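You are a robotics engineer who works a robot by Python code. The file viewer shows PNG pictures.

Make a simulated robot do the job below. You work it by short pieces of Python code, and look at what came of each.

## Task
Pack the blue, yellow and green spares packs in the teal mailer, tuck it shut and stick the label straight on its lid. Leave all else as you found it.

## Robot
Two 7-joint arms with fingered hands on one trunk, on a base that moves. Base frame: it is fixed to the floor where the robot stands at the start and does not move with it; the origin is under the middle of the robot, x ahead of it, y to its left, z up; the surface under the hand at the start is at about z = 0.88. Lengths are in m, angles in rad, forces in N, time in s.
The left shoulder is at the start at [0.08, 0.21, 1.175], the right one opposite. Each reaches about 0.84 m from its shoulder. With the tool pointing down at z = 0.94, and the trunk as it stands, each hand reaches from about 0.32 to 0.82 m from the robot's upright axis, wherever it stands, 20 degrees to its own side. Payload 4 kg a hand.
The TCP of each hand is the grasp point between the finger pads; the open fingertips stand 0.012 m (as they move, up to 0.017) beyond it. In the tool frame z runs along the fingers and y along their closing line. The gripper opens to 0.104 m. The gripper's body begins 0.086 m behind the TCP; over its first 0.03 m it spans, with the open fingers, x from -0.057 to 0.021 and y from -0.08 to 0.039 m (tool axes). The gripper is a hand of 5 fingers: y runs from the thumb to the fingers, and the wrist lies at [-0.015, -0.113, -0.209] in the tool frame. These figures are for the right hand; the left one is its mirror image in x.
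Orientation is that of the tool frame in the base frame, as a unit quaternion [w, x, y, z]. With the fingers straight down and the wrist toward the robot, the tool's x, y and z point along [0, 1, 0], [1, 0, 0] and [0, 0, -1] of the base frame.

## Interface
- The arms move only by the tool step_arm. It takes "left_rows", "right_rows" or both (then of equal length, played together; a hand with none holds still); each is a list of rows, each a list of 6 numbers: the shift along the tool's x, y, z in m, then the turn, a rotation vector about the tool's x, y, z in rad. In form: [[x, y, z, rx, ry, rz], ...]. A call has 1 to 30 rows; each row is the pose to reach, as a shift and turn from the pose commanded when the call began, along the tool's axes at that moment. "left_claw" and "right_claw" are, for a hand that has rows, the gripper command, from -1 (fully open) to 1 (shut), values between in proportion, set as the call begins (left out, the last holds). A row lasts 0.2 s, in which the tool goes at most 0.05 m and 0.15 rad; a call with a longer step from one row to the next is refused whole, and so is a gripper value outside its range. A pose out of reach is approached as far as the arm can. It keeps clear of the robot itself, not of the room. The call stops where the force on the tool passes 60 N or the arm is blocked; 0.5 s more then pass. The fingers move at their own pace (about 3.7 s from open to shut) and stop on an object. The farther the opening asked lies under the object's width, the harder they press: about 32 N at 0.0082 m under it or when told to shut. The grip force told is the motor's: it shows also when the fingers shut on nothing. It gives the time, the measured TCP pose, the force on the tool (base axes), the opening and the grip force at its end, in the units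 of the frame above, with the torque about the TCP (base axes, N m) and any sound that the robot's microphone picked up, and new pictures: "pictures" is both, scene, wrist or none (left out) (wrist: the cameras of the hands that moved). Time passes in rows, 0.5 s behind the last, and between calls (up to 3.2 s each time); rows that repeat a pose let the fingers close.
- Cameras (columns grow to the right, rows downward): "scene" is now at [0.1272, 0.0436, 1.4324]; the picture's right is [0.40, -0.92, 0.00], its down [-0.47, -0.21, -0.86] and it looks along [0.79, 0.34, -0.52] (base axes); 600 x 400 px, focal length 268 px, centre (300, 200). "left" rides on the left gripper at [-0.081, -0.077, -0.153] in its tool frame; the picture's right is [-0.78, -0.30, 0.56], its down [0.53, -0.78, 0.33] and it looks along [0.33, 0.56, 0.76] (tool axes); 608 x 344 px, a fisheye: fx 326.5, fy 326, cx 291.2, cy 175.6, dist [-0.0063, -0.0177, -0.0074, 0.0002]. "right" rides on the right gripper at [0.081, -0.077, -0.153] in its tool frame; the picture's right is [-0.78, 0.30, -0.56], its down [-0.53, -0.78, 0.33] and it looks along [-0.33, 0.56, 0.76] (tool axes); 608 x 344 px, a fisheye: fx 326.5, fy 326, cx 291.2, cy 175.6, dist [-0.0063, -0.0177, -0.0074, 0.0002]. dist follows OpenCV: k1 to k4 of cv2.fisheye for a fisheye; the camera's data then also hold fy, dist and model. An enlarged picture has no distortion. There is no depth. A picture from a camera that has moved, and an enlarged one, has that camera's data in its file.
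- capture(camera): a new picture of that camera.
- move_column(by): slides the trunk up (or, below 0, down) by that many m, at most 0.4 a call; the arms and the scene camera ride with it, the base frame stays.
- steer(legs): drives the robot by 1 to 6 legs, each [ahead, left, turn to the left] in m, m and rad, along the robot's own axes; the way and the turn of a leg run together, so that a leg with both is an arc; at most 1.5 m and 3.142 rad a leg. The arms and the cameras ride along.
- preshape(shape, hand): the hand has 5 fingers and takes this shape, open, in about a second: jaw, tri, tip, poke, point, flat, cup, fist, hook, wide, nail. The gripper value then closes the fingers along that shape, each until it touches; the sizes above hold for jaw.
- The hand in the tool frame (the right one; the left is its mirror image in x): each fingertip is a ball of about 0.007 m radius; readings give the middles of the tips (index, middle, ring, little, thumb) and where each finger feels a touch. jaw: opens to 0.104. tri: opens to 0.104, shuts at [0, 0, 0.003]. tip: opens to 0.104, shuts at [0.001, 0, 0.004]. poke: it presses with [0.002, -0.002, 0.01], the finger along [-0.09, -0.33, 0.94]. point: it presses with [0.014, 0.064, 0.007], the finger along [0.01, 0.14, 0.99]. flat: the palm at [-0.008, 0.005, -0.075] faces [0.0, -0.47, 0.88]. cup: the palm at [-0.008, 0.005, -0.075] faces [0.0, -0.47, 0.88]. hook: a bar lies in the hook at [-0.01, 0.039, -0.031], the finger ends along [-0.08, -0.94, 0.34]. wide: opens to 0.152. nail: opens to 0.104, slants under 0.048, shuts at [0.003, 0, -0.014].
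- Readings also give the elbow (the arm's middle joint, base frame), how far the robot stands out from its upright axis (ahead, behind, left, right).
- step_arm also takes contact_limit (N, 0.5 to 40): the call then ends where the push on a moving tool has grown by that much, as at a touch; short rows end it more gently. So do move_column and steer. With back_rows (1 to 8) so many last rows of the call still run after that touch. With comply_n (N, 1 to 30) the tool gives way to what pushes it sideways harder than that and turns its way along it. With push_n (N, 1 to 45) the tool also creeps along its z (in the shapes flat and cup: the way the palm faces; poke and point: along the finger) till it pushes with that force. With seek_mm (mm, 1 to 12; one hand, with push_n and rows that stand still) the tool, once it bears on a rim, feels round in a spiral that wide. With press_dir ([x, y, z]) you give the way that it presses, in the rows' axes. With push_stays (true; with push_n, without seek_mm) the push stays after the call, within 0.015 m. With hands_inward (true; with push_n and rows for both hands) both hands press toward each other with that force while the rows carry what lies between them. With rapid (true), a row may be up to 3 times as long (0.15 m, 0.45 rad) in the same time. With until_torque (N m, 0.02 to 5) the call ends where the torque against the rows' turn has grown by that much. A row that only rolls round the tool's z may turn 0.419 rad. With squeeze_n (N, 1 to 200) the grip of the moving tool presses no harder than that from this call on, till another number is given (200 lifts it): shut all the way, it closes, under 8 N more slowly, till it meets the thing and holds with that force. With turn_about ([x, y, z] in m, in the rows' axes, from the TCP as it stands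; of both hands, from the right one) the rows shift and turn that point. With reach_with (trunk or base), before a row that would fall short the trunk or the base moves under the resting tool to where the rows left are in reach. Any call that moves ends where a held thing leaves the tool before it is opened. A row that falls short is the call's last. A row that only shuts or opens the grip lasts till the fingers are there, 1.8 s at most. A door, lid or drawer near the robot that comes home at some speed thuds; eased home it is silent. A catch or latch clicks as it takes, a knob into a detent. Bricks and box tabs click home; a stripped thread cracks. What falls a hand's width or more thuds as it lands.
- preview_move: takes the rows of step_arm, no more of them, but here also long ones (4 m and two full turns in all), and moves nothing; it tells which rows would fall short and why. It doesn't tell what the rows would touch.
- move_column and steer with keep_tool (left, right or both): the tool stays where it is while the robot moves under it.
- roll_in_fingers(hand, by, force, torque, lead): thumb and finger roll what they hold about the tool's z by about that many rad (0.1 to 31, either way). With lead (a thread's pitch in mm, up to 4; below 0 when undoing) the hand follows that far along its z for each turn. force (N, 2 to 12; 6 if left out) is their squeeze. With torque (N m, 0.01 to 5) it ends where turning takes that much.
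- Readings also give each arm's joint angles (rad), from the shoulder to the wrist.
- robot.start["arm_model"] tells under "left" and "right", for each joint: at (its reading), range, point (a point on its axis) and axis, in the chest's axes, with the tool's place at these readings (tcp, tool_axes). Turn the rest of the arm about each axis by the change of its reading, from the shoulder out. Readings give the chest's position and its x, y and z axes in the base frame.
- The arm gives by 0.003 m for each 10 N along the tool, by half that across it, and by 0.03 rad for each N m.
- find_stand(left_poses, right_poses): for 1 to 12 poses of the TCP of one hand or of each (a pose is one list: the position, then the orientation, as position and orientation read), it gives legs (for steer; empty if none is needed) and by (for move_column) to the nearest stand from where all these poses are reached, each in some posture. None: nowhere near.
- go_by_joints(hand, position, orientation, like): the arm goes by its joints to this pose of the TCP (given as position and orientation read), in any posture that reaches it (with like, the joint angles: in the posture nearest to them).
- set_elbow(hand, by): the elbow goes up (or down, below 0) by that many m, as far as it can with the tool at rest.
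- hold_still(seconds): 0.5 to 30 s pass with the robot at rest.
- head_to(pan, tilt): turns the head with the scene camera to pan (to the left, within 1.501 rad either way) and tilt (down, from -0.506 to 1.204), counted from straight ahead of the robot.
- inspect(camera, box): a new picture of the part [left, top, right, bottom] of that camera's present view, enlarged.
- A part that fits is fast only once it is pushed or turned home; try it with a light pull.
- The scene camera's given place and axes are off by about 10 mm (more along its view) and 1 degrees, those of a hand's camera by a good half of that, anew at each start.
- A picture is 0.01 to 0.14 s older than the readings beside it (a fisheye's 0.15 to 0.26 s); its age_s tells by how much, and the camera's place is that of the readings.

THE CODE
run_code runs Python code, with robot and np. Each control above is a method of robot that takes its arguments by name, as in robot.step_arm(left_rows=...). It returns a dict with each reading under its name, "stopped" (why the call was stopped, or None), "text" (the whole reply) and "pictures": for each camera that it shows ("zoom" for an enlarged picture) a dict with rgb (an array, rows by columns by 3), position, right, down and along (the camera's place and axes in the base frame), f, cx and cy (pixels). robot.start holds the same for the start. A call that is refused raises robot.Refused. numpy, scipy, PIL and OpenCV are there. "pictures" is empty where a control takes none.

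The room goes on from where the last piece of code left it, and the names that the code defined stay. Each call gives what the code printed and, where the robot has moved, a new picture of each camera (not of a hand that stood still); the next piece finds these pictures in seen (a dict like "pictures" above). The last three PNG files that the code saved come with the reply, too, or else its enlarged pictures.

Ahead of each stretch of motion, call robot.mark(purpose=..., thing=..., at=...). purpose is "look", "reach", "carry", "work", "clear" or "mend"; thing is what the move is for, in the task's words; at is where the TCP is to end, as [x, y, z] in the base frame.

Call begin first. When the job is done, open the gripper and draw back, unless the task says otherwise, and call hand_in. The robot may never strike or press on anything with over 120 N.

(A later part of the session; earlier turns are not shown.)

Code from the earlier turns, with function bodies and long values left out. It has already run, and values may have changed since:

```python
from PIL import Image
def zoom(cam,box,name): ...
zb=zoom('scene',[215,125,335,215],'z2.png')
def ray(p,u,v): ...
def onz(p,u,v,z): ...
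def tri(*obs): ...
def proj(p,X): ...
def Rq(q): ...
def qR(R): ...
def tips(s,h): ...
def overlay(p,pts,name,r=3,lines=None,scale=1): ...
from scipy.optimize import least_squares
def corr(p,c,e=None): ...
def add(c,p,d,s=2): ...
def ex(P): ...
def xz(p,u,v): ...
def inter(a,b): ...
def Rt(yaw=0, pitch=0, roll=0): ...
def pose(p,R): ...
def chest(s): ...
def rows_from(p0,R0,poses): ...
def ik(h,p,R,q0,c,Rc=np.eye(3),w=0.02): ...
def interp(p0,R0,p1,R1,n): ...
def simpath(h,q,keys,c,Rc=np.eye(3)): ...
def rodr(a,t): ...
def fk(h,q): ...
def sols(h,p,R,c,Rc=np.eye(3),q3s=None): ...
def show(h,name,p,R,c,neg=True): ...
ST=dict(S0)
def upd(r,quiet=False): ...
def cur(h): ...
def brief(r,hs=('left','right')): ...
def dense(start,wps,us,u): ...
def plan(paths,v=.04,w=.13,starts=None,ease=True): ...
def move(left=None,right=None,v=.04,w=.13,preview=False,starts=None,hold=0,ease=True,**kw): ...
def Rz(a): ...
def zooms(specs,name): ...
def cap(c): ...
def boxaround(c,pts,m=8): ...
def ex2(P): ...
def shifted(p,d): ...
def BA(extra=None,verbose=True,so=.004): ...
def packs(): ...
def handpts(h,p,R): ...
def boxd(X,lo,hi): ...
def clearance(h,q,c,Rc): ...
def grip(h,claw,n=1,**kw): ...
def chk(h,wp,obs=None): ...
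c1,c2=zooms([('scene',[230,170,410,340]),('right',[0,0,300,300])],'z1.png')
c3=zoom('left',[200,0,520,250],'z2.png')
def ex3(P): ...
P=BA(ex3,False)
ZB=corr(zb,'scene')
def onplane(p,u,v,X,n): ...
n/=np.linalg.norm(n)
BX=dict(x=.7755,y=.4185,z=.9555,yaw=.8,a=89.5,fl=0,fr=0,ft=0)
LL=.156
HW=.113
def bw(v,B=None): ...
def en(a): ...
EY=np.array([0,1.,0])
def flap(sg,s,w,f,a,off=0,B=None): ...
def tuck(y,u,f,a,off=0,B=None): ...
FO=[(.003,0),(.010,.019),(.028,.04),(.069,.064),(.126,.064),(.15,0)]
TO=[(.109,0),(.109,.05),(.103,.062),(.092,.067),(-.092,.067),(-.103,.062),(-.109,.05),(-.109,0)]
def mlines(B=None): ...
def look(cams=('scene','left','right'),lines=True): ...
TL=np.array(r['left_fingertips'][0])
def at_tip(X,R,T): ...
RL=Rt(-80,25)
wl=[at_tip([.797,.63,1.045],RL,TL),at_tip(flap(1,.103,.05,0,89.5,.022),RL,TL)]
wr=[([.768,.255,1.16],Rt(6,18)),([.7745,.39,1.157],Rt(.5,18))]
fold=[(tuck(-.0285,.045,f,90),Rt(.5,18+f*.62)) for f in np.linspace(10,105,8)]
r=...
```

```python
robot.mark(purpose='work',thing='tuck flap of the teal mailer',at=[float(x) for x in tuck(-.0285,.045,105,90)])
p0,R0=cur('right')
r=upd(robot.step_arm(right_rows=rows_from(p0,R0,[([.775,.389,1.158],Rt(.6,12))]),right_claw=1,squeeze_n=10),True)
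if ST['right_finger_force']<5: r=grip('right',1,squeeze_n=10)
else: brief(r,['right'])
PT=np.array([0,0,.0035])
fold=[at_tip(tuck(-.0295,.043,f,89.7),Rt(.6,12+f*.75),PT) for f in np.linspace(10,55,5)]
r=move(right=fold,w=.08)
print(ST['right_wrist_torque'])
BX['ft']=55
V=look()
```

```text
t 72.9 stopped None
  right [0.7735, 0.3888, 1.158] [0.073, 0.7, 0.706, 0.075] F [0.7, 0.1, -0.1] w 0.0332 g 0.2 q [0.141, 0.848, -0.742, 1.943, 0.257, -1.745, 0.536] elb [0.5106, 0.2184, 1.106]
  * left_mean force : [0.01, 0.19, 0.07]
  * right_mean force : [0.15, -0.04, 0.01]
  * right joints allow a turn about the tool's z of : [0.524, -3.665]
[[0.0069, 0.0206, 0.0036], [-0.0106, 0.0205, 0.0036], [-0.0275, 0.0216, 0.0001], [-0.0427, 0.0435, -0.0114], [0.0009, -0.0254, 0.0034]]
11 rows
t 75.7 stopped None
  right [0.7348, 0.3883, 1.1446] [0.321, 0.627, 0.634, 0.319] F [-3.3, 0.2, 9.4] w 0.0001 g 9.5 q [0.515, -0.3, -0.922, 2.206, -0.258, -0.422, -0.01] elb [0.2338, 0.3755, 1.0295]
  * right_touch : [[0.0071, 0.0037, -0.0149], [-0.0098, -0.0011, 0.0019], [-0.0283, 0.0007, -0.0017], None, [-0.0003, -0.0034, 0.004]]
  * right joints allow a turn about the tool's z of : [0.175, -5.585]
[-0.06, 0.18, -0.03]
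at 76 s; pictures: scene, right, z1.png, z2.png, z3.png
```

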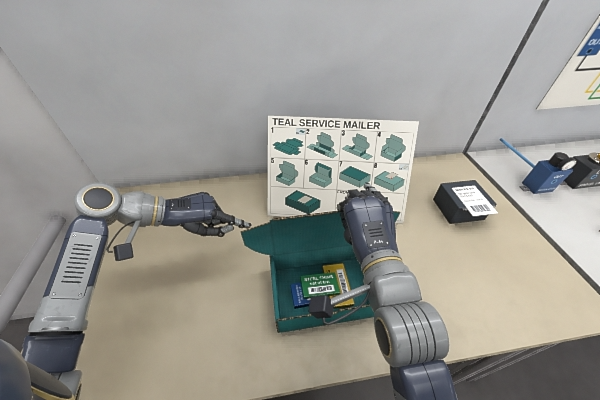

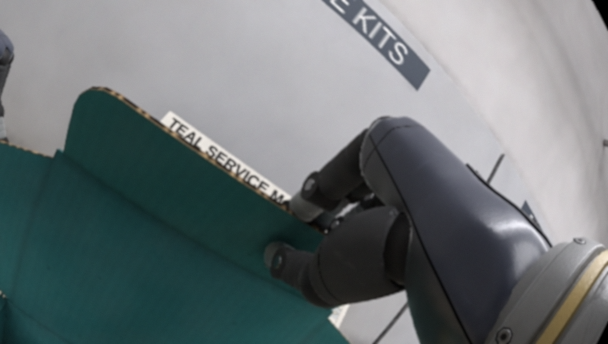

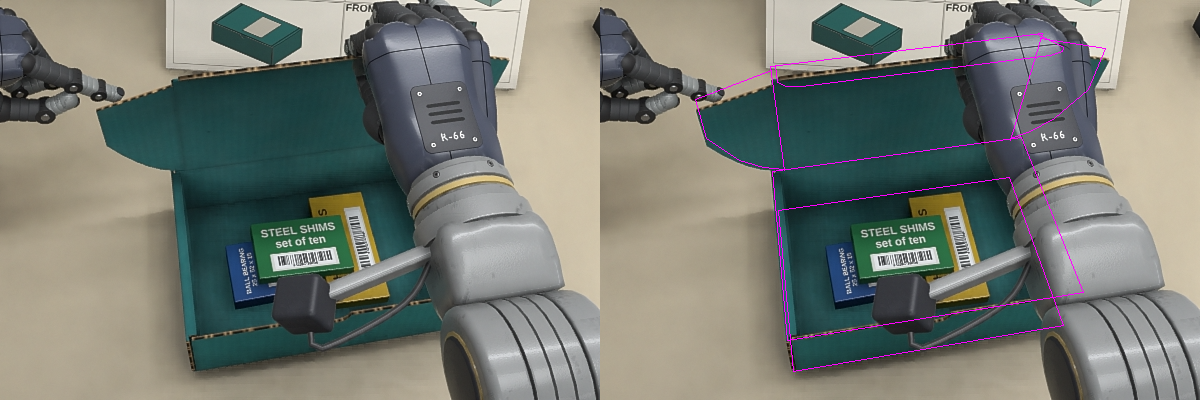

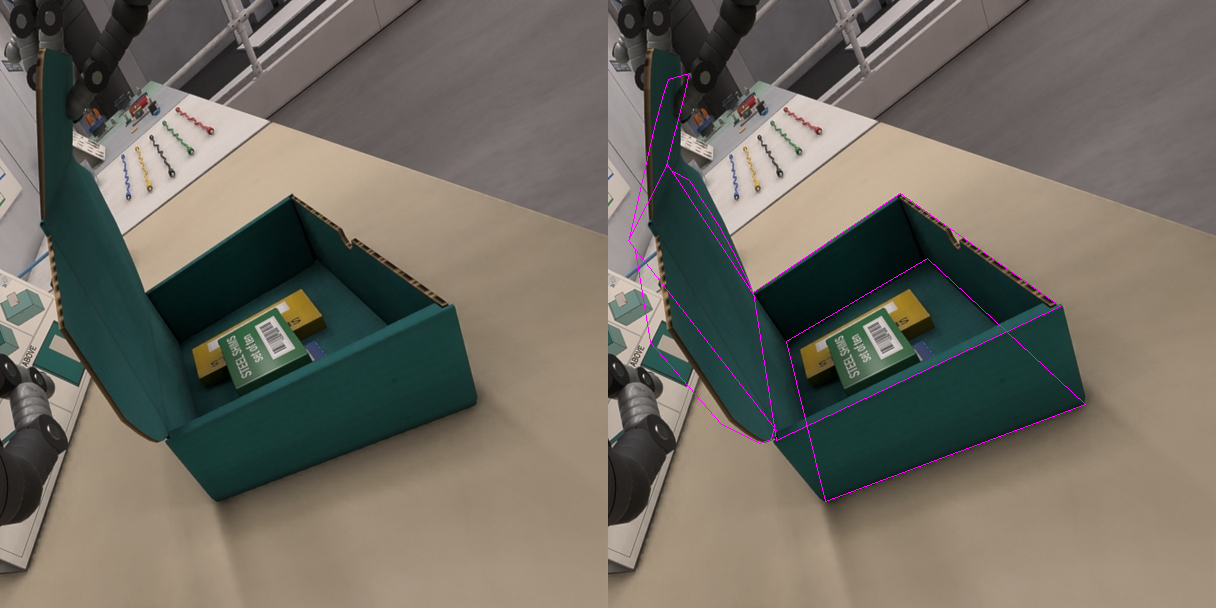

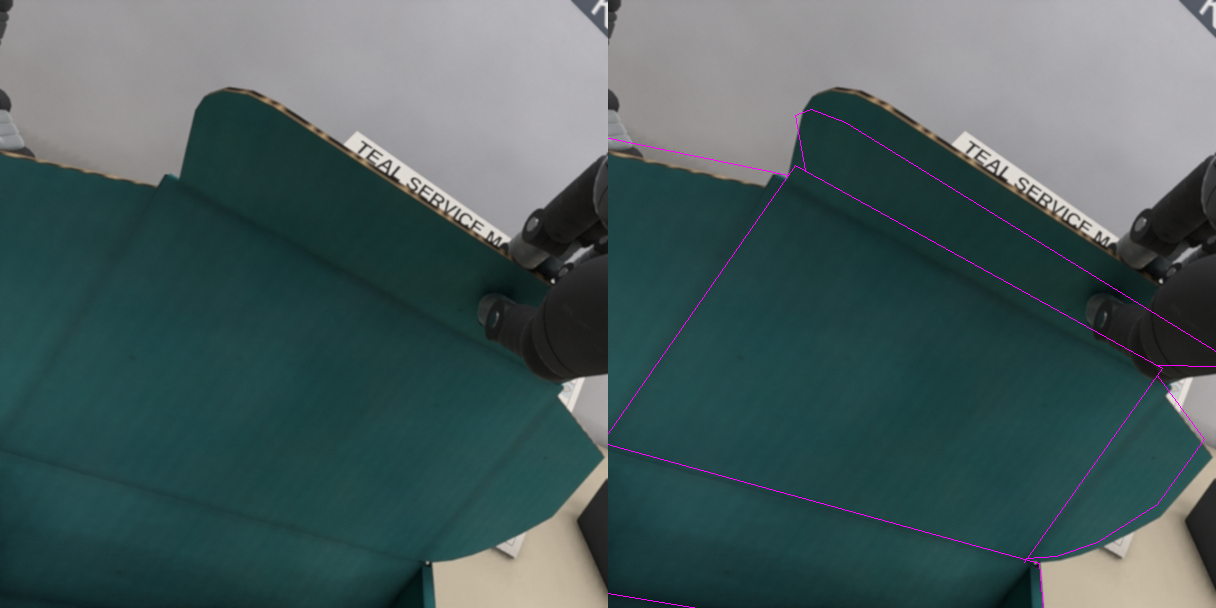

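```python
TO=[(.107,0),(.107,.048),(.101,.061),(.088,.067),(-.088,.067),(-.101,.061),(-.107,.048),(-.107,0)]
def mpt(k,B):
    a=B['a']
    return {'CL':lambda:flap(1,LL,0,0,a,0,B),'CR':lambda:flap(-1,LL,0,0,a,0,B),'LF':lambda:flap(1,.126,.064,B['fl'],a,0,B),'LR':lambda:flap(1,.069,.064,B['fl'],a,0,B),
     'RF':lambda:flap(-1,.126,.064,B['fr'],a,0,B),'RR':lambda:flap(-1,.069,.064,B['fr'],a,0,B),'TL':lambda:tuck(.088,.067,B['ft'],a,0,B),'TR':lambda:tuck(-.088,.067,B['ft'],a,0,B),
     'FLt':lambda:bw([-.158,.1245,.001],B),'FRt':lambda:bw([-.158,-.1245,.001],B),'BLt':lambda:bw([.001,.1245,.001],B),'BRt':lambda:bw([.001,-.1245,.001],B),
     'FLb':lambda:bw([-.158,.1245,-.0735],B),'FRb':lambda:bw([-.158,-.1245,-.0735],B),'BLb':lambda:bw([.001,.1245,-.0735],B),'BRb':lambda:bw([.001,-.1245,-.0735],B)}[k]()
def fit(obs,keys):
    def f(x):
        B=dict(BX);B.update(zip(keys,x));r=[]
        for p,d in obs:
            for k,uv in d.items():
                X=mpt(k,B);r+=list((proj(p,X)[0]-uv)/p['f']*((X-p['position'])@p['along'])*1000)
        return r
    s=least_squares(f,[BX[k] for k in keys],x_scale=[.01 if k in 'xyz' else 5 for k in keys]);BX.update(zip(keys,s.x));print({k:round(float(v),4) for k,v in BX.items()},'res mm',np.round(s.fun,1))
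fit([(V['right'],dict(CL=(166,174),TL=(243,90),RF=(604,457),RR=(553,517))),(V['left'],dict(CL=(42,226),LF=(61,327),LR=(88,375)))],['a','ft','fl','fr'])
r=upd(robot.hold_still(seconds=0.5),True);brief(r,['right']);print(r['right_wrist_torque'],r['right_fingertips'])
```

```text
{'x': 0.7755, 'y': 0.4185, 'z': 0.9555, 'yaw': 0.8, 'a': 82.813, 'fl': -6.6945, 'fr': 0.1316, 'ft': 36.7911} res mm [-0.9 -1.1  3.9  5.2  1.4  0.1  0.2 -0.7  3.2 -3.1 -2.7  2.8 13.3 24.4]
t 76.2 stopped None
  right [0.7349, 0.3883, 1.1445] [0.321, 0.627, 0.634, 0.319] F [-2.7, -2.0, 8.6] w 0.0001 g 10.2 q [0.515, -0.3, -0.922, 2.206, -0.258, -0.422, -0.01] elb [0.2343, 0.3746, 1.031]
  * left_mean force : [-0.14, 0.37, -0.04]
  * right_mean force : [-2.04, -0.84, 8.51]
  * right_touch : [[0.0072, 0.0045, -0.0164], [-0.0093, -0.0005, 0.0021], [-0.0278, -0.0005, -0.0023], None, [-0.0005, -0.0042, 0.004]]
[0.0, 0.13, -0.02] [[0.0062, 0.004, 0.0051], [-0.0105, 0.0032, 0.0039], [-0.0282, 0.0053, -0.0004], [-0.0427, 0.0435, -0.0114], [0.0006, -0.0099, 0.0021]]
at 76 s; pictures: scene
```

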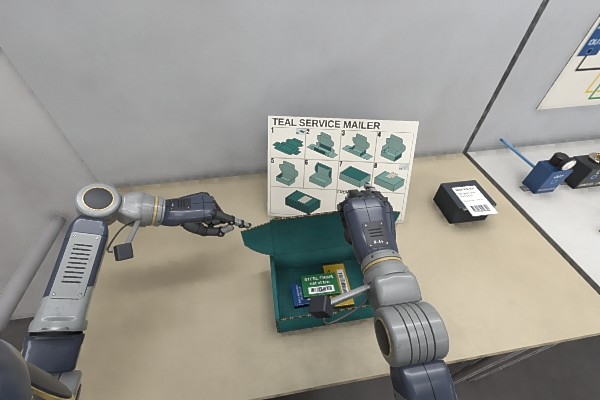

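```python
PT=np.array([0,-.003,.0035])
fs=np.linspace(45,96,6)
fold=[at_tip(tuck(-.0297,.036,f,83+(f-35)/61*6),Rt(.6,54+(f-35)/61*42),PT) for f in fs]
print(cur('right')[0],[x[0] for x in fold])
r=move(right=fold,preview=True)
if 'short' not in r['text']:
    r=move(right=fold,w=.08,hold=2)
    print(ST['right_wrist_torque'])
BX.update(ft=96,a=89,fl=0,fr=0)
V=look()
```

```text
[0.7349 0.3883 1.1445] [array([0.73  , 0.3882, 1.1376]), array([0.7289, 0.3882, 1.1329]), array([0.7287, 0.3882, 1.1276]), array([0.7294, 0.3882, 1.1219]), array([0.731 , 0.3882, 1.1158]), array([0.7337, 0.3882, 1.1097])]
8 rows: every row is in reach
right fingertips at the last pose, as now bent (base frame): [[0.74, 0.395, 1.108], [0.74, 0.379, 1.107], [0.736, 0.361, 1.108], [0.72, 0.346, 1.145], [0.739, 0.389, 1.093]]
13 rows
t 78.9 stopped None
  right [0.7328, 0.3886, 1.1072] [0.523, 0.471, 0.476, 0.527] F [-1.5, -1.7, 5.7] w 0.0002 g 9.9 q [0.227, -0.213, -0.574, 1.506, -0.044, 0.995, -0.101] elb [0.2411, 0.3443, 1.0219]
  * left_mean force : [-0.19, -0.18, 0.45]
  * right_mean force : [-1.41, -1.58, 5.63]
  * right_touch : [[0.006, 0.0004, 0.0048], [-0.0105, -0.0003, 0.004], [-0.0274, 0.0, -0.0003], None, [0.0008, -0.0024, 0.0017]]
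  * right joints allow a turn about the tool's z of : [3.142, -2.443]
[-0.02, -0.01, 0.01]
at 79 s; pictures: scene, right, z1.png, z2.png, z3.png
```

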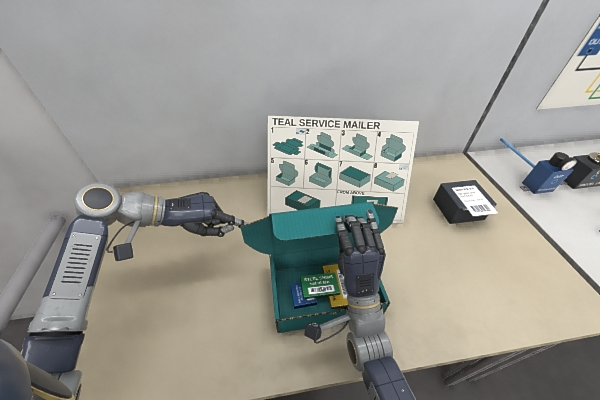

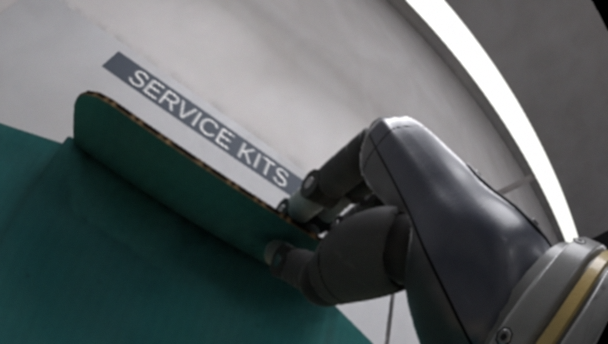

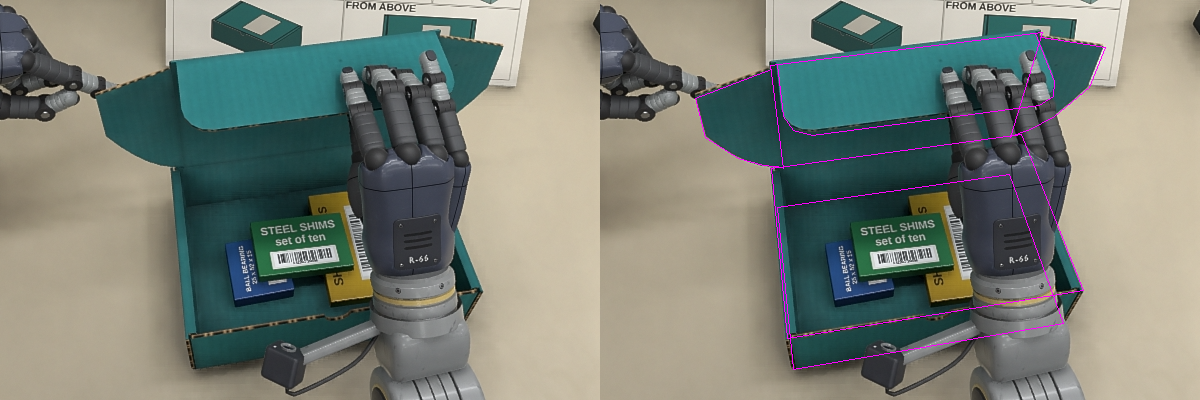

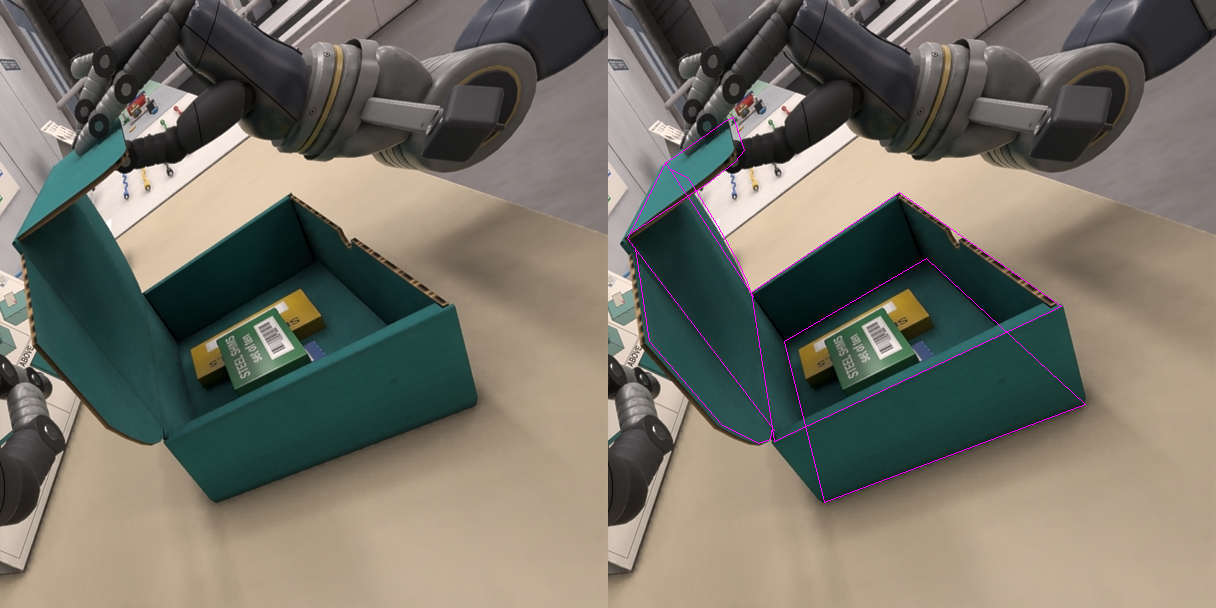

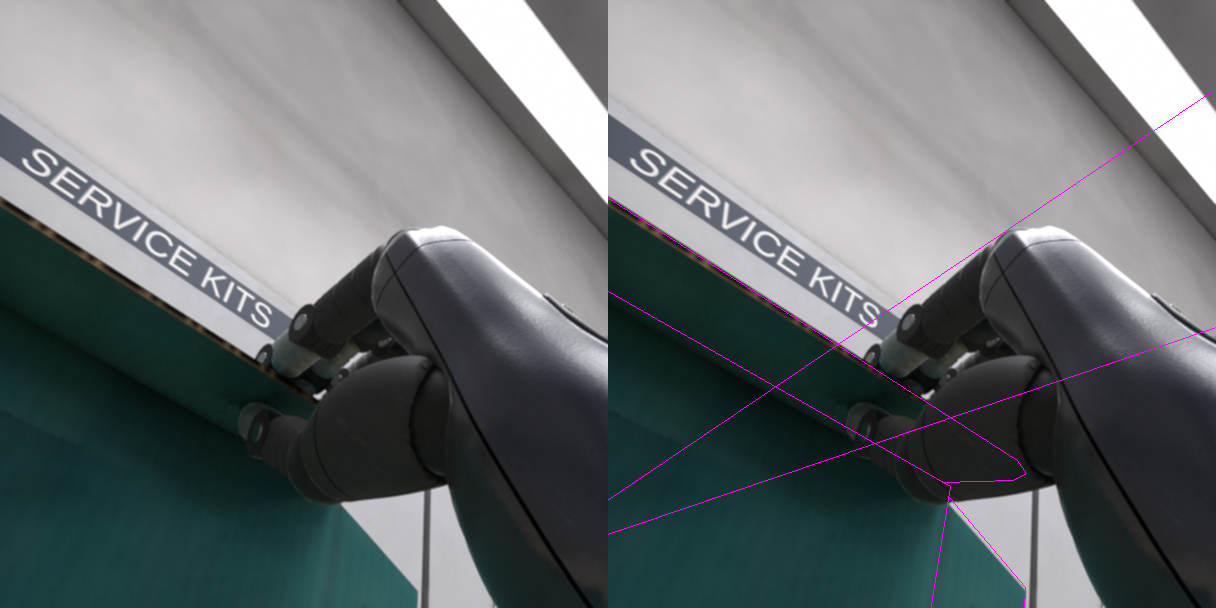

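```python
robot.mark(purpose='work',thing='left side flap of the teal mailer',at=[float(x) for x in at_tip(flap(1,.1,.044,90,89,.0085),RL,TL)[0]])
wl=[at_tip(flap(1,.102,w,f,89,.0085),RL,TL) for f,w in [(0,.053),(12,.051),(25,.049),(45,.047)]]
r=move(left=wl,v=.01,hold=2)
BX.update(fl=45)
V=look(('scene','left'))
```

```text
9 rows
t 81.2 stopped None
  left [0.7499, 0.6291, 1.0314] [0.218, 0.972, 0.085, 0.019] F [2.9, 1.6, 0.0] w 0.0961 g 0.1 q [1.429, 0.457, -1.082, 1.773, 1.477, -1.567, -1.121] elb [0.4593, 0.8421, 1.0417]
  * left_mean force : [2.11, 2.21, 0.49]
  * left_touch : [[-0.0194, 0.0702, 0.0026], None, None, None, None]
  * right_mean force : [-2.77, -2.24, 4.38]
  * right_touch : [[0.006, -0.0011, 0.0047], [-0.011, -0.0014, 0.0037], [-0.027, -0.0006, -0.0012], None, [0.0012, -0.004, 0.0027]]
  * left joints allow a turn about the tool's z of : [2.618, -2.094]
at 81 s; pictures: scene, left, z1.png, z2.png
```

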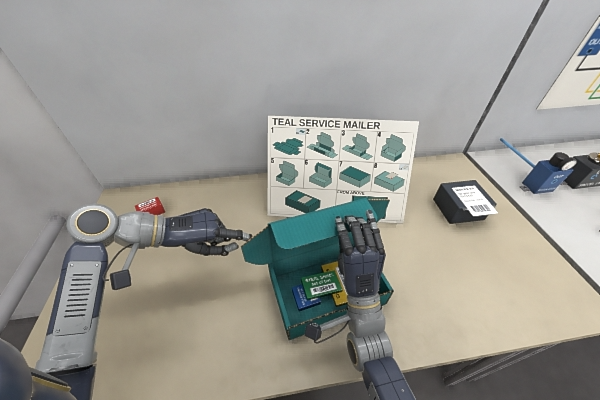

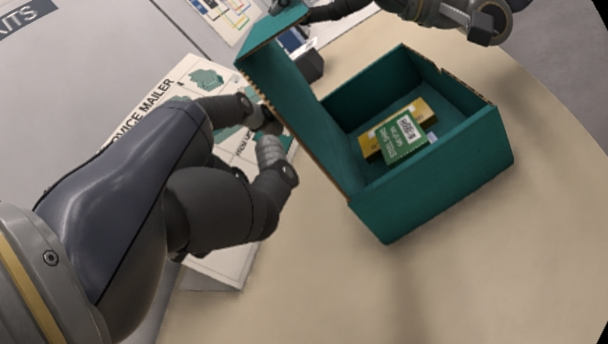

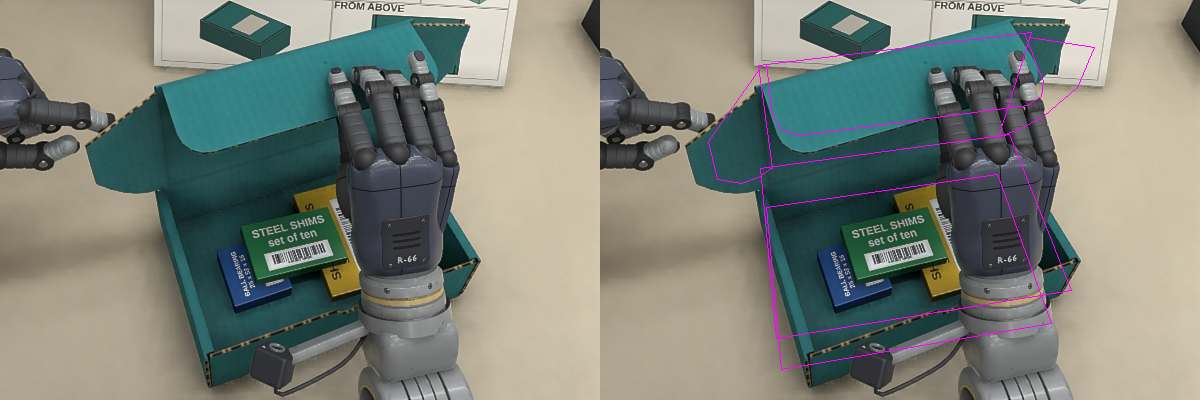

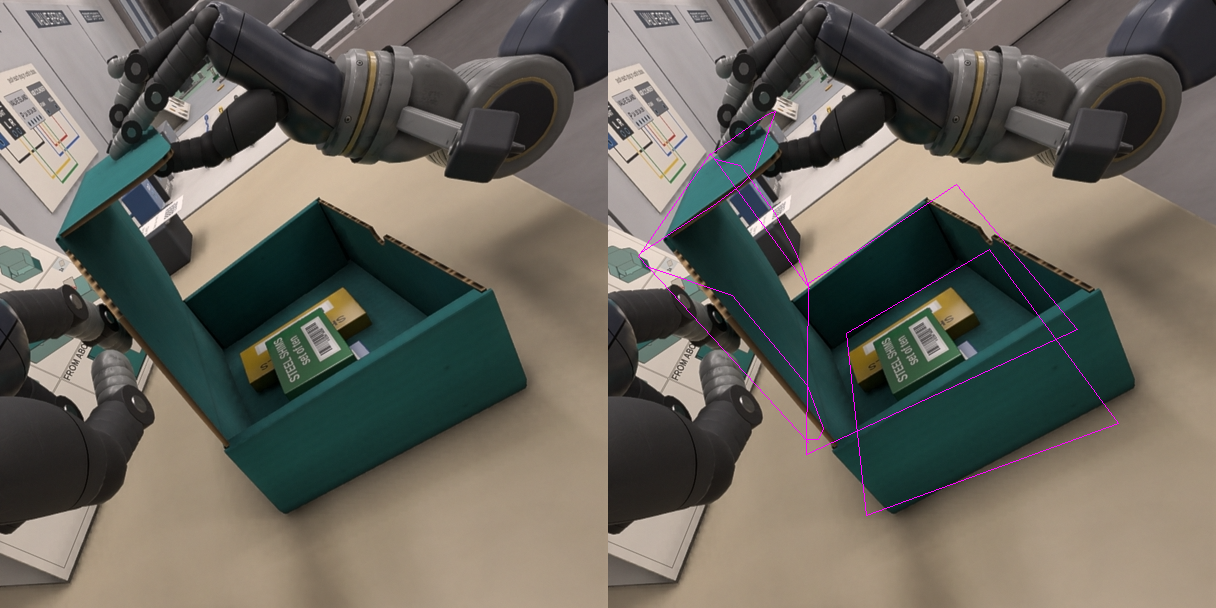

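```python
fit([(V['scene'],dict(CL=(157,86),LF=(86,146),LR=(96,182),FLb=(209,388),FLt=(203,356),FRt=(481,259),BLt=(157,193),RF=(469,26),CR=(411,19))),(V['left'],dict(CL=(57,238),BLt=(224,450),BLb=(284,514),FLb=(527,385),FLt=(493,289)))],['x','y','yaw','a','fl','fr'])
print(tips(ST,'left')[0],ST['right_wrist_torque'],ST['left_wrist_torque'],ST['left_fingertips'])
```

```text
{'x': 0.7763, 'y': 0.4264, 'z': 0.9555, 'yaw': 10.7585, 'a': 88.2675, 'fl': 14.7231, 'fr': 0.7908, 'ft': 96.0} res mm [-2.2  0.  -1.2  0.1 -0.6  1.  -0.5 -0.6  1.9  1.2 -1.   0.1 -1.4 -4.2  1.7 -1.2  2.3 -0.9 -0.8 -0.7  1.4 -0.6  1.  -0.7  0.9  0.3 -0.7 -0.2]
[0.7462 0.5689 1.061 ] [0.04, -0.02, 0.03] [-0.14, 0.07, 0.14] [[-0.0141, 0.0657, -0.0017], [0.0104, -0.007, -0.057], [0.0248, -0.0098, -0.0613], [0.0369, -0.0099, -0.0666], [-0.0181, 0.0317, -0.026]]
at 81 s; pictures: none, as the robot has not moved
```

```python
r=grip('right',1,n=2,squeeze_n=30)
TL=np.array([-.0141,.0645,-.001])
def flapco(sg,X,f,a):
    v=Rz(BX['yaw']).T@(np.array(X)-bw([0,0,0]))-sg*HW*EY;e,n=en(a);f=np.radians(f)
    return np.array([v@e,v@(sg*EY*np.cos(f)+n*np.sin(f)),v@(sg*EY*np.sin(f)-n*np.cos(f))])
print(flapco(1,tips(ST,'left')[0],BX['fl'],BX['a']))
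wl=[at_tip(flap(1,.103,w,f,88.3,.0085),Rt(-80+k,25),TL) for f,w,k in [(25,.034,2),(35,.034,4),(48,.034,6)]]
print([x[0] for x in wl],cur('left')[0])
```

```text
t 82.1 stopped None
  right [0.7333, 0.3887, 1.1072] [0.523, 0.471, 0.476, 0.527] F [-1.5, -2.7, 4.4] w 0.0001 g 30.2 q [0.227, -0.213, -0.574, 1.506, -0.042, 0.995, -0.101] elb [0.2425, 0.3425, 1.0229]
  * left_mean force : [1.39, 0.72, 1.14]
  * left_touch : [[-0.0192, 0.068, 0.0041], None, None, None, None]
  * right_mean force : [-1.85, -2.0, 4.41]
  * right_touch : [[0.0063, 0.0007, 0.0044], [-0.0076, -0.0007, 0.0042], [-0.0264, -0.0005, -0.0009], None, [0.0013, -0.0027, 0.0017]]
  * right joints allow a turn about the tool's z of : [3.142, -2.443]
[[0.006, 0.004, 0.0044], [-0.0082, 0.0039, 0.0043], [-0.0267, 0.0031, -0.0008], [-0.0431, 0.038, -0.0114], [0.0017, -0.0076, 0.0015]]
[0.1028 0.0329 0.0081]
[array([0.741 , 0.6291, 1.0301]), array([0.7334, 0.6264, 1.0299]), array([0.7251, 0.6214, 1.0297])] [0.7494 0.6282 1.0319]
at 82 s; pictures: scene, left
```

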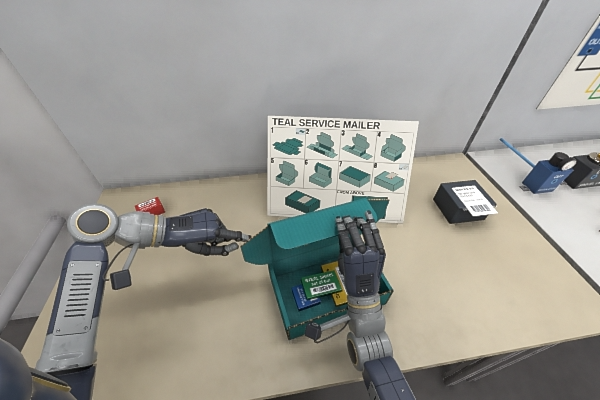

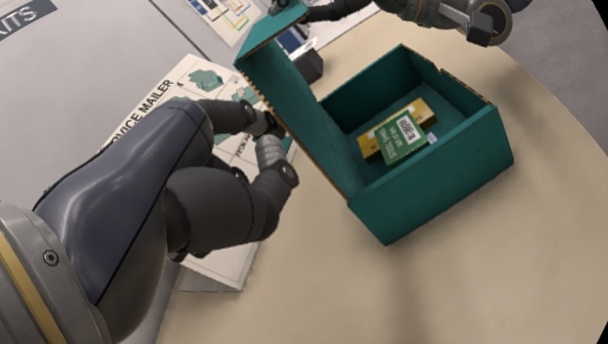

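```python
wl=[at_tip(flap(1,.103,w,f,88.3,o),Rt(-80+k,25),TL) for f,w,k,o in [(12,.054,0,.009),(22,.054,2,.008),(35,.052,4,.008),(48,.051,6,.008)]]
r=move(left=wl,v=.01,hold=2)
BX.update(fl=48)
V=look(('scene','left'))
```

```text
10 rows
t 84.6 stopped None
  left [0.7096, 0.6319, 1.0286] [0.212, 0.967, 0.138, 0.029] F [0.4, 2.2, 0.4] w 0.0962 g 0.1 q [1.639, 0.157, -1.073, 1.976, 1.26, -1.747, -1.124] elb [0.4165, 0.7619, 1.0158]
  * left_mean force : [0.69, 2.72, -0.29]
  * left_touch : [[-0.0193, 0.0676, 0.006], None, None, None, None]
  * right_mean force : [-1.11, -1.98, 4.88]
  * right_touch : [[0.0064, -0.001, 0.0034], [-0.0133, -0.0012, 0.0042], [-0.0272, -0.0015, -0.0001], None, [0.0002, -0.0031, 0.002]]
  * left joints allow a turn about the tool's z of : [2.967, -2.793]
at 85 s; pictures: scene, left, z1.png, z2.png
```

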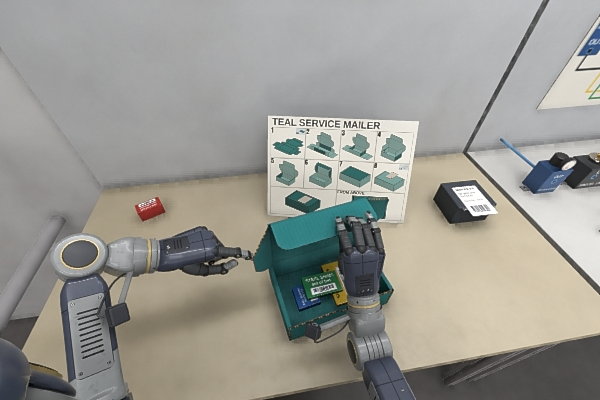

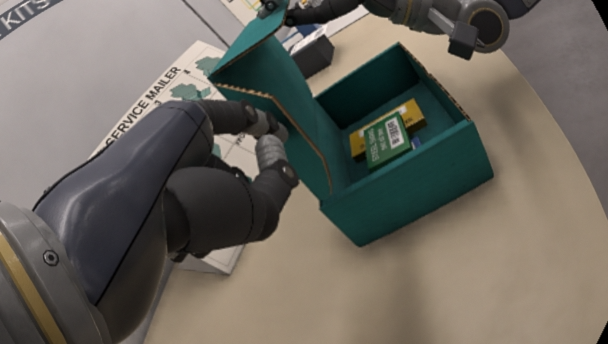

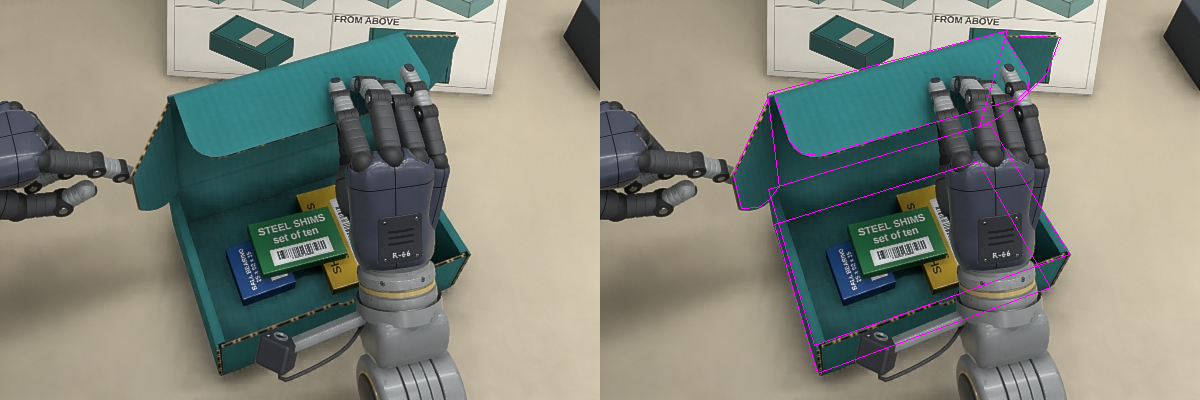

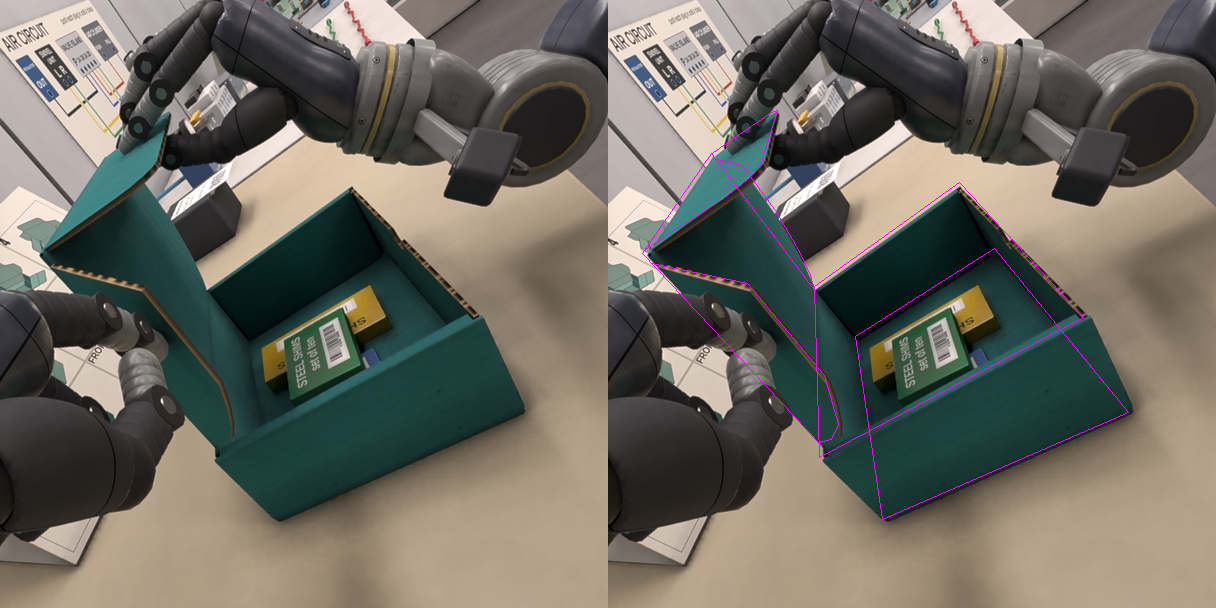

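```python
wl=[at_tip(flap(1,.103,w,f,88.3,.008),Rt(-80+k,25),TL) for f,w,k in [(62,.05,6),(77,.049,5),(93,.048,4)]]
r=move(left=wl,v=.012)
BX.update(fl=93)
V=look(('scene','left'))
```

```text
5 rows
t 86.0 stopped None
  left [0.7036, 0.5907, 1.0292] [0.214, 0.969, 0.116, 0.03] F [-0.4, 2.4, 0.2] w 0.0001 g 0.0 q [1.578, 0.094, -1.121, 2.011, 1.189, -1.71, -1.112] elb [0.4151, 0.7453, 1.0135]
  * left_touch : [[-0.0096, 0.0709, 0.0051], None, None, None, None]
  * right_touch : [[0.006, -0.0014, 0.0039], [-0.0118, -0.001, 0.0033], [-0.0264, -0.002, -0.0009], None, [0.0006, -0.0043, 0.002]]
  * left joints allow a turn about the tool's z of : [3.142, -2.967]
at 86 s; pictures: scene, left, z1.png, z2.png
```

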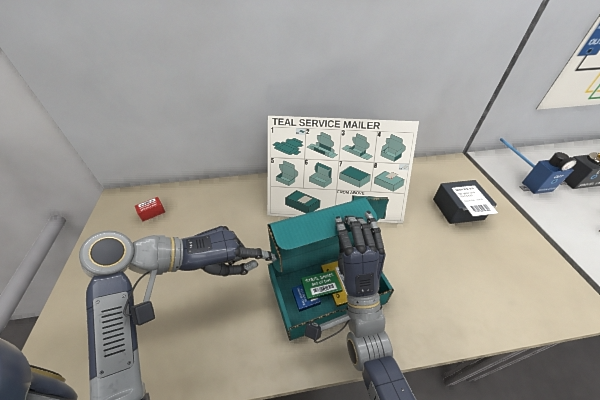

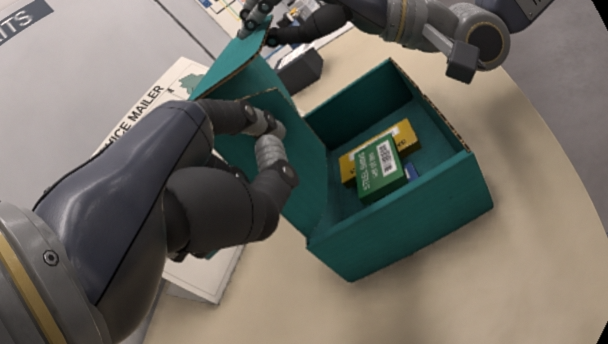

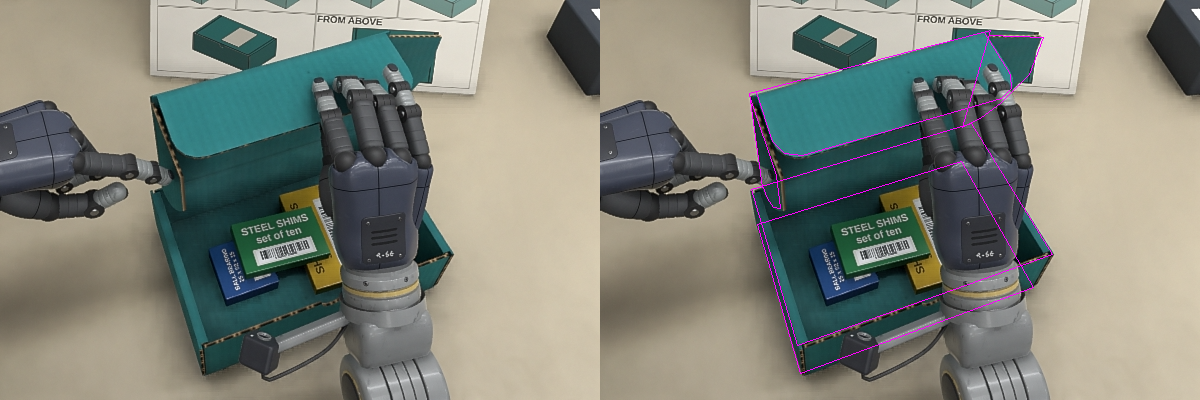

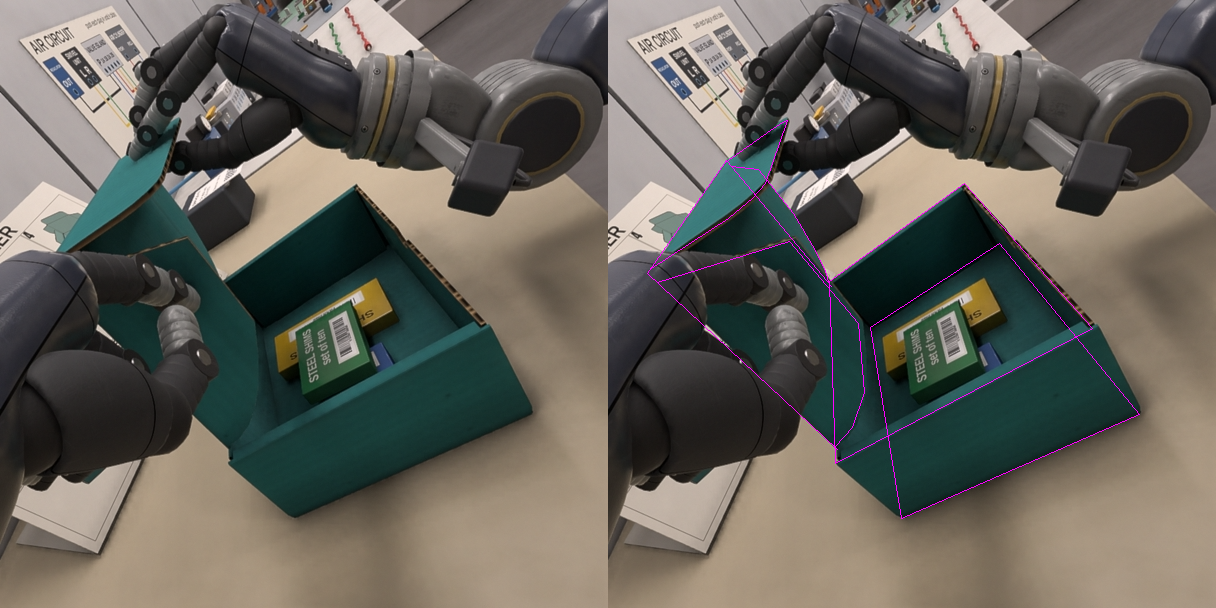

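```python
p0,R0=cur('right');pin=p0+R0@np.array([-.005,-.002,.003])
def about(a): return (pin+Rz(a)@(p0-pin),Rz(a)@R0)
wl=[at_tip(flap(1,.108,.052,55,88.3,.012),Rt(-78,24),TL),at_tip([.735,.575,1.12],Rt(-78,18),TL),at_tip([.755,.53,1.16],Rt(-78,10),TL)]
wr=[about(-1),about(-6),about(-11.5)]
r=move(left=wl,right=wr,preview=True)
if 'short' not in r['text']:
    robot.mark(purpose='mend',thing='teal mailer',at=[float(x) for x in wr[-1][0]])
    r=move(left=wl,right=wr,v=.022)
BX.update(fl=70,yaw=0,y=.418,x=.7755)
V=look(('scene','left'))
```

```text
6 rows: every row is in reach
left fingertips at the last pose, as now bent (base frame): [[0.755, 0.531, 1.159], [0.763, 0.614, 1.202], [0.776, 0.621, 1.207], [0.788, 0.624, 1.211], [0.744, 0.566, 1.179]]
right fingertips at the last pose, as now bent (base frame): [[0.742, 0.395, 1.107], [0.738, 0.377, 1.107], [0.732, 0.363, 1.106], [0.714, 0.35, 1.139], [0.74, 0.39, 1.095]]
10 rows
t 88.4 stopped None
  left [0.7565, 0.5958, 1.1474] [0.088, 0.991, 0.105, 0.007] F [0.1, 0.3, -0.3] w 0.0001 g 0.1 q [1.019, 0.911, -0.873, 1.915, 1.466, -1.625, -0.478] elb [0.5839, 0.8887, 1.1181]
  right [0.7352, 0.3895, 1.107] [0.57, 0.512, 0.43, 0.477] F [-1.3, -2.1, 5.5] w 0.0001 g 29.9 q [0.304, -0.192, -0.784, 1.47, 0.206, 1.059, -0.468] elb [0.2473, 0.3423, 1.0229]
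  * right_touch : [[0.0069, -0.001, 0.0042], [-0.0136, -0.0016, 0.0033], [-0.0272, -0.0023, -0.0003], None, [-0.0005, -0.0042, 0.002]]
  * left joints allow a turn about the tool's z of : [2.793, -2.967]
  * right joints allow a turn about the tool's z of : [3.491, -2.094]
at 88 s; pictures: scene, right, left, z1.png, z2.png
```

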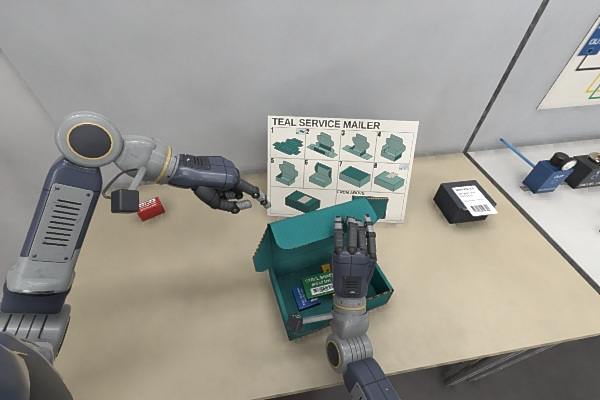

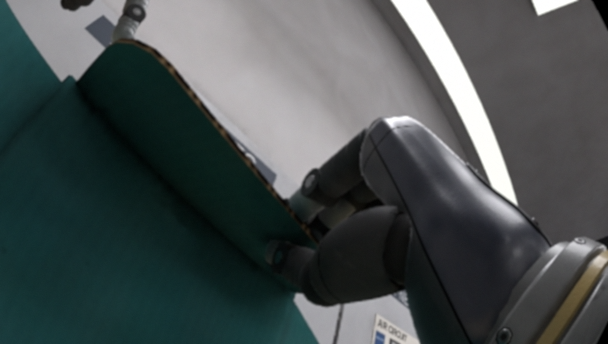

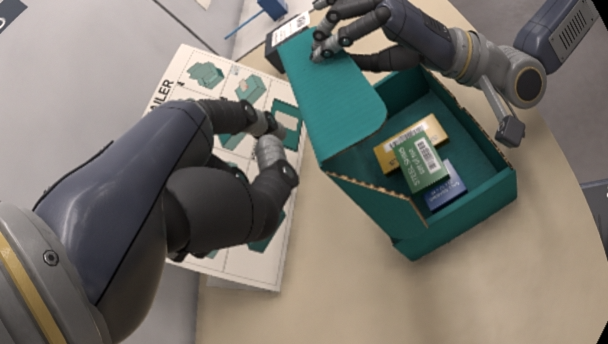

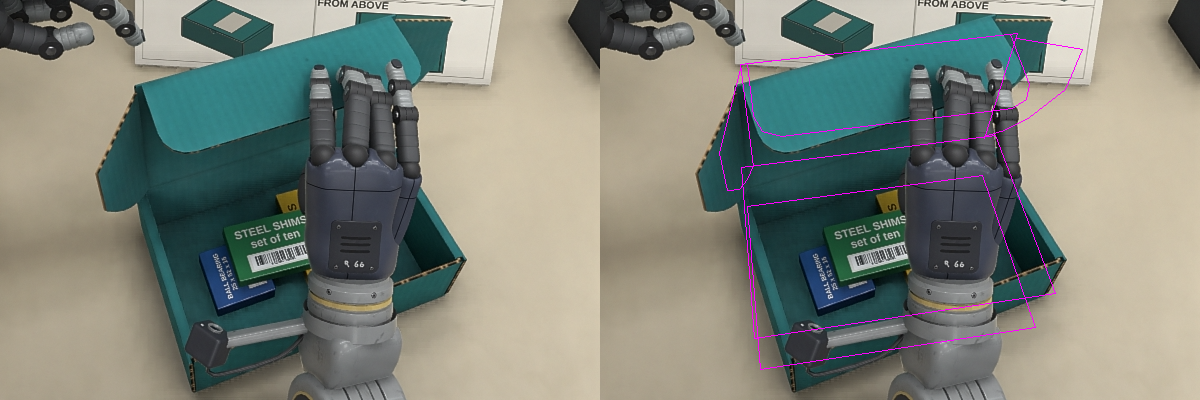

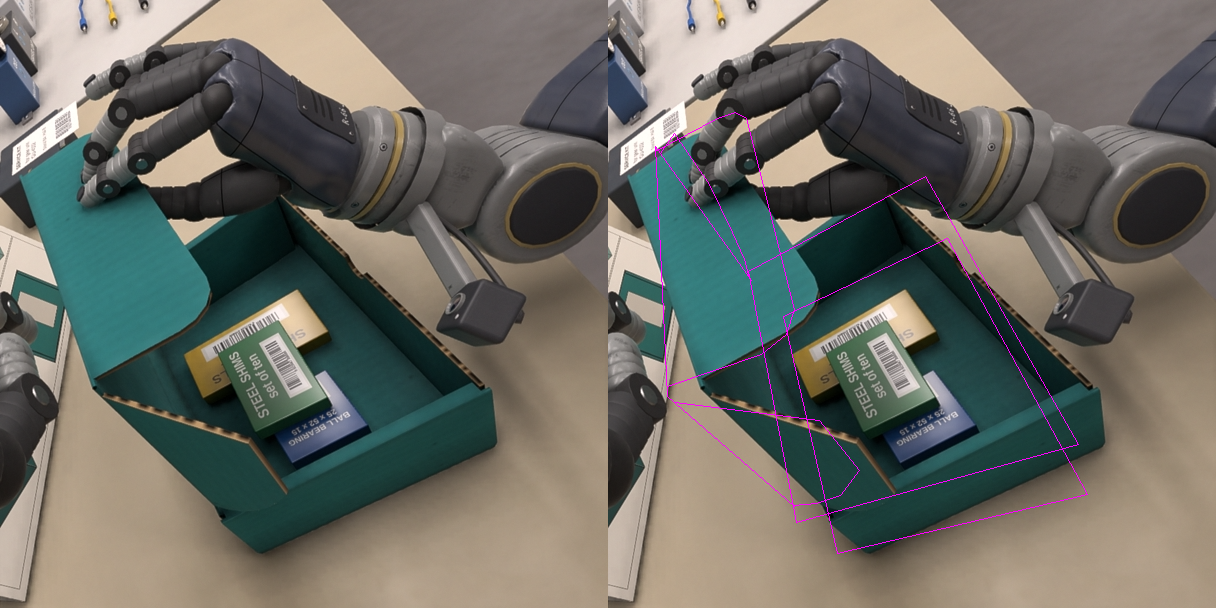

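```python
BX.update(yaw=10.7,x=.776,y=.426,fl=48)
fit([(V['scene'],dict(CL=(136,85),LF=(97,172),LR=(105,209),FLb=(193,392),FRt=(467,260),RF=(449,20),CR=(394,14))),(V['left'],dict(CL=(93,386),BLt=(221,520),BLb=(260,553),FLb=(497,446),FLt=(492,389),LF=(252,440),LR=(288,491)))],['x','y','yaw','a','fl','fr'])
RP=Rt(-78,3);TL=np.array([-.0141,.063,0])
robot.mark(purpose='work',thing='tuck flap of the teal mailer',at=[float(x) for x in at_tip(tuck(.002,.022,96,BX['a'],.0085),RP,TL)[0]])
wl=[at_tip(tuck(.04,.022,96,BX['a'],.04),Rt(-78,5),TL),at_tip(tuck(.002,.022,96,BX['a'],.02),RP,TL)]
r=move(left=wl,v=.03)
r=move(left=[at_tip(tuck(.002,.022,96,BX['a'],.005),RP,TL)],v=.004,contact_limit=4,ease=False,hold=2)
print(tips(ST,'left')[0],ST['left_fingertips'])
```

```text
{'x': 0.7762, 'y': 0.4257, 'z': 0.9555, 'yaw': 11.289, 'a': 88.9449, 'fl': 46.6799, 'fr': -2.6177, 'ft': 96.0} res mm [-0.4 -0.8  0.3 -0.2  1.1  0.  -0.1 -1.  -0.4 -1.4  3.1 -2.6  2.6 -0.6  0.8  1.7  2.   0.8  1.9  0.3  0.4  0.8  0.   1.1 -0.1  1.   1.   0.5]
6 rows
t 90.0 stopped None
  left [0.7482, 0.4856, 1.1231] [0.025, 0.994, 0.105, 0.001] F [-0.3, 0.2, 0.3] w 0.0001 g 0.0 q [0.67, 1.012, -1.012, 1.855, 1.23, -1.506, -0.188] elb [0.6496, 0.8346, 1.1453]
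  * right_touch : [[0.0055, 0.0001, 0.0037], [-0.0129, -0.002, 0.0035], [-0.0264, -0.0034, -0.0016], None, [0.0003, -0.0035, 0.0024]]
  * left joints allow a turn about the tool's z of : [2.967, -2.967]
6 rows
t 91.7 stopped None
  left [0.7517, 0.4878, 1.1126] [0.025, 0.994, 0.104, 0.002] F [-0.1, -0.6, -0.4] w 0.0001 g 0.1 q [0.686, 0.981, -1.031, 1.847, 1.211, -1.491, -0.223] elb [0.6416, 0.8345, 1.1379]
  * left_mean force : [-0.16, 0.1, -0.09]
  * right_mean force : [-1.09, -1.01, 5.01]
  * right_touch : [[0.0064, -0.0012, 0.0038], [-0.0054, -0.0017, 0.0029], [-0.0266, -0.0038, -0.0011], None, [0.0003, -0.0047, 0.0019]]
  * left joints allow a turn about the tool's z of : [2.967, -2.967]
[0.7515 0.4234 1.116 ] [[-0.0135, 0.0631, -0.0002], [0.0104, -0.007, -0.057], [0.0248, -0.0098, -0.0613], [0.0369, -0.0099, -0.0666], [-0.0181, 0.0317, -0.026]]
at 92 s; pictures: scene, left
```

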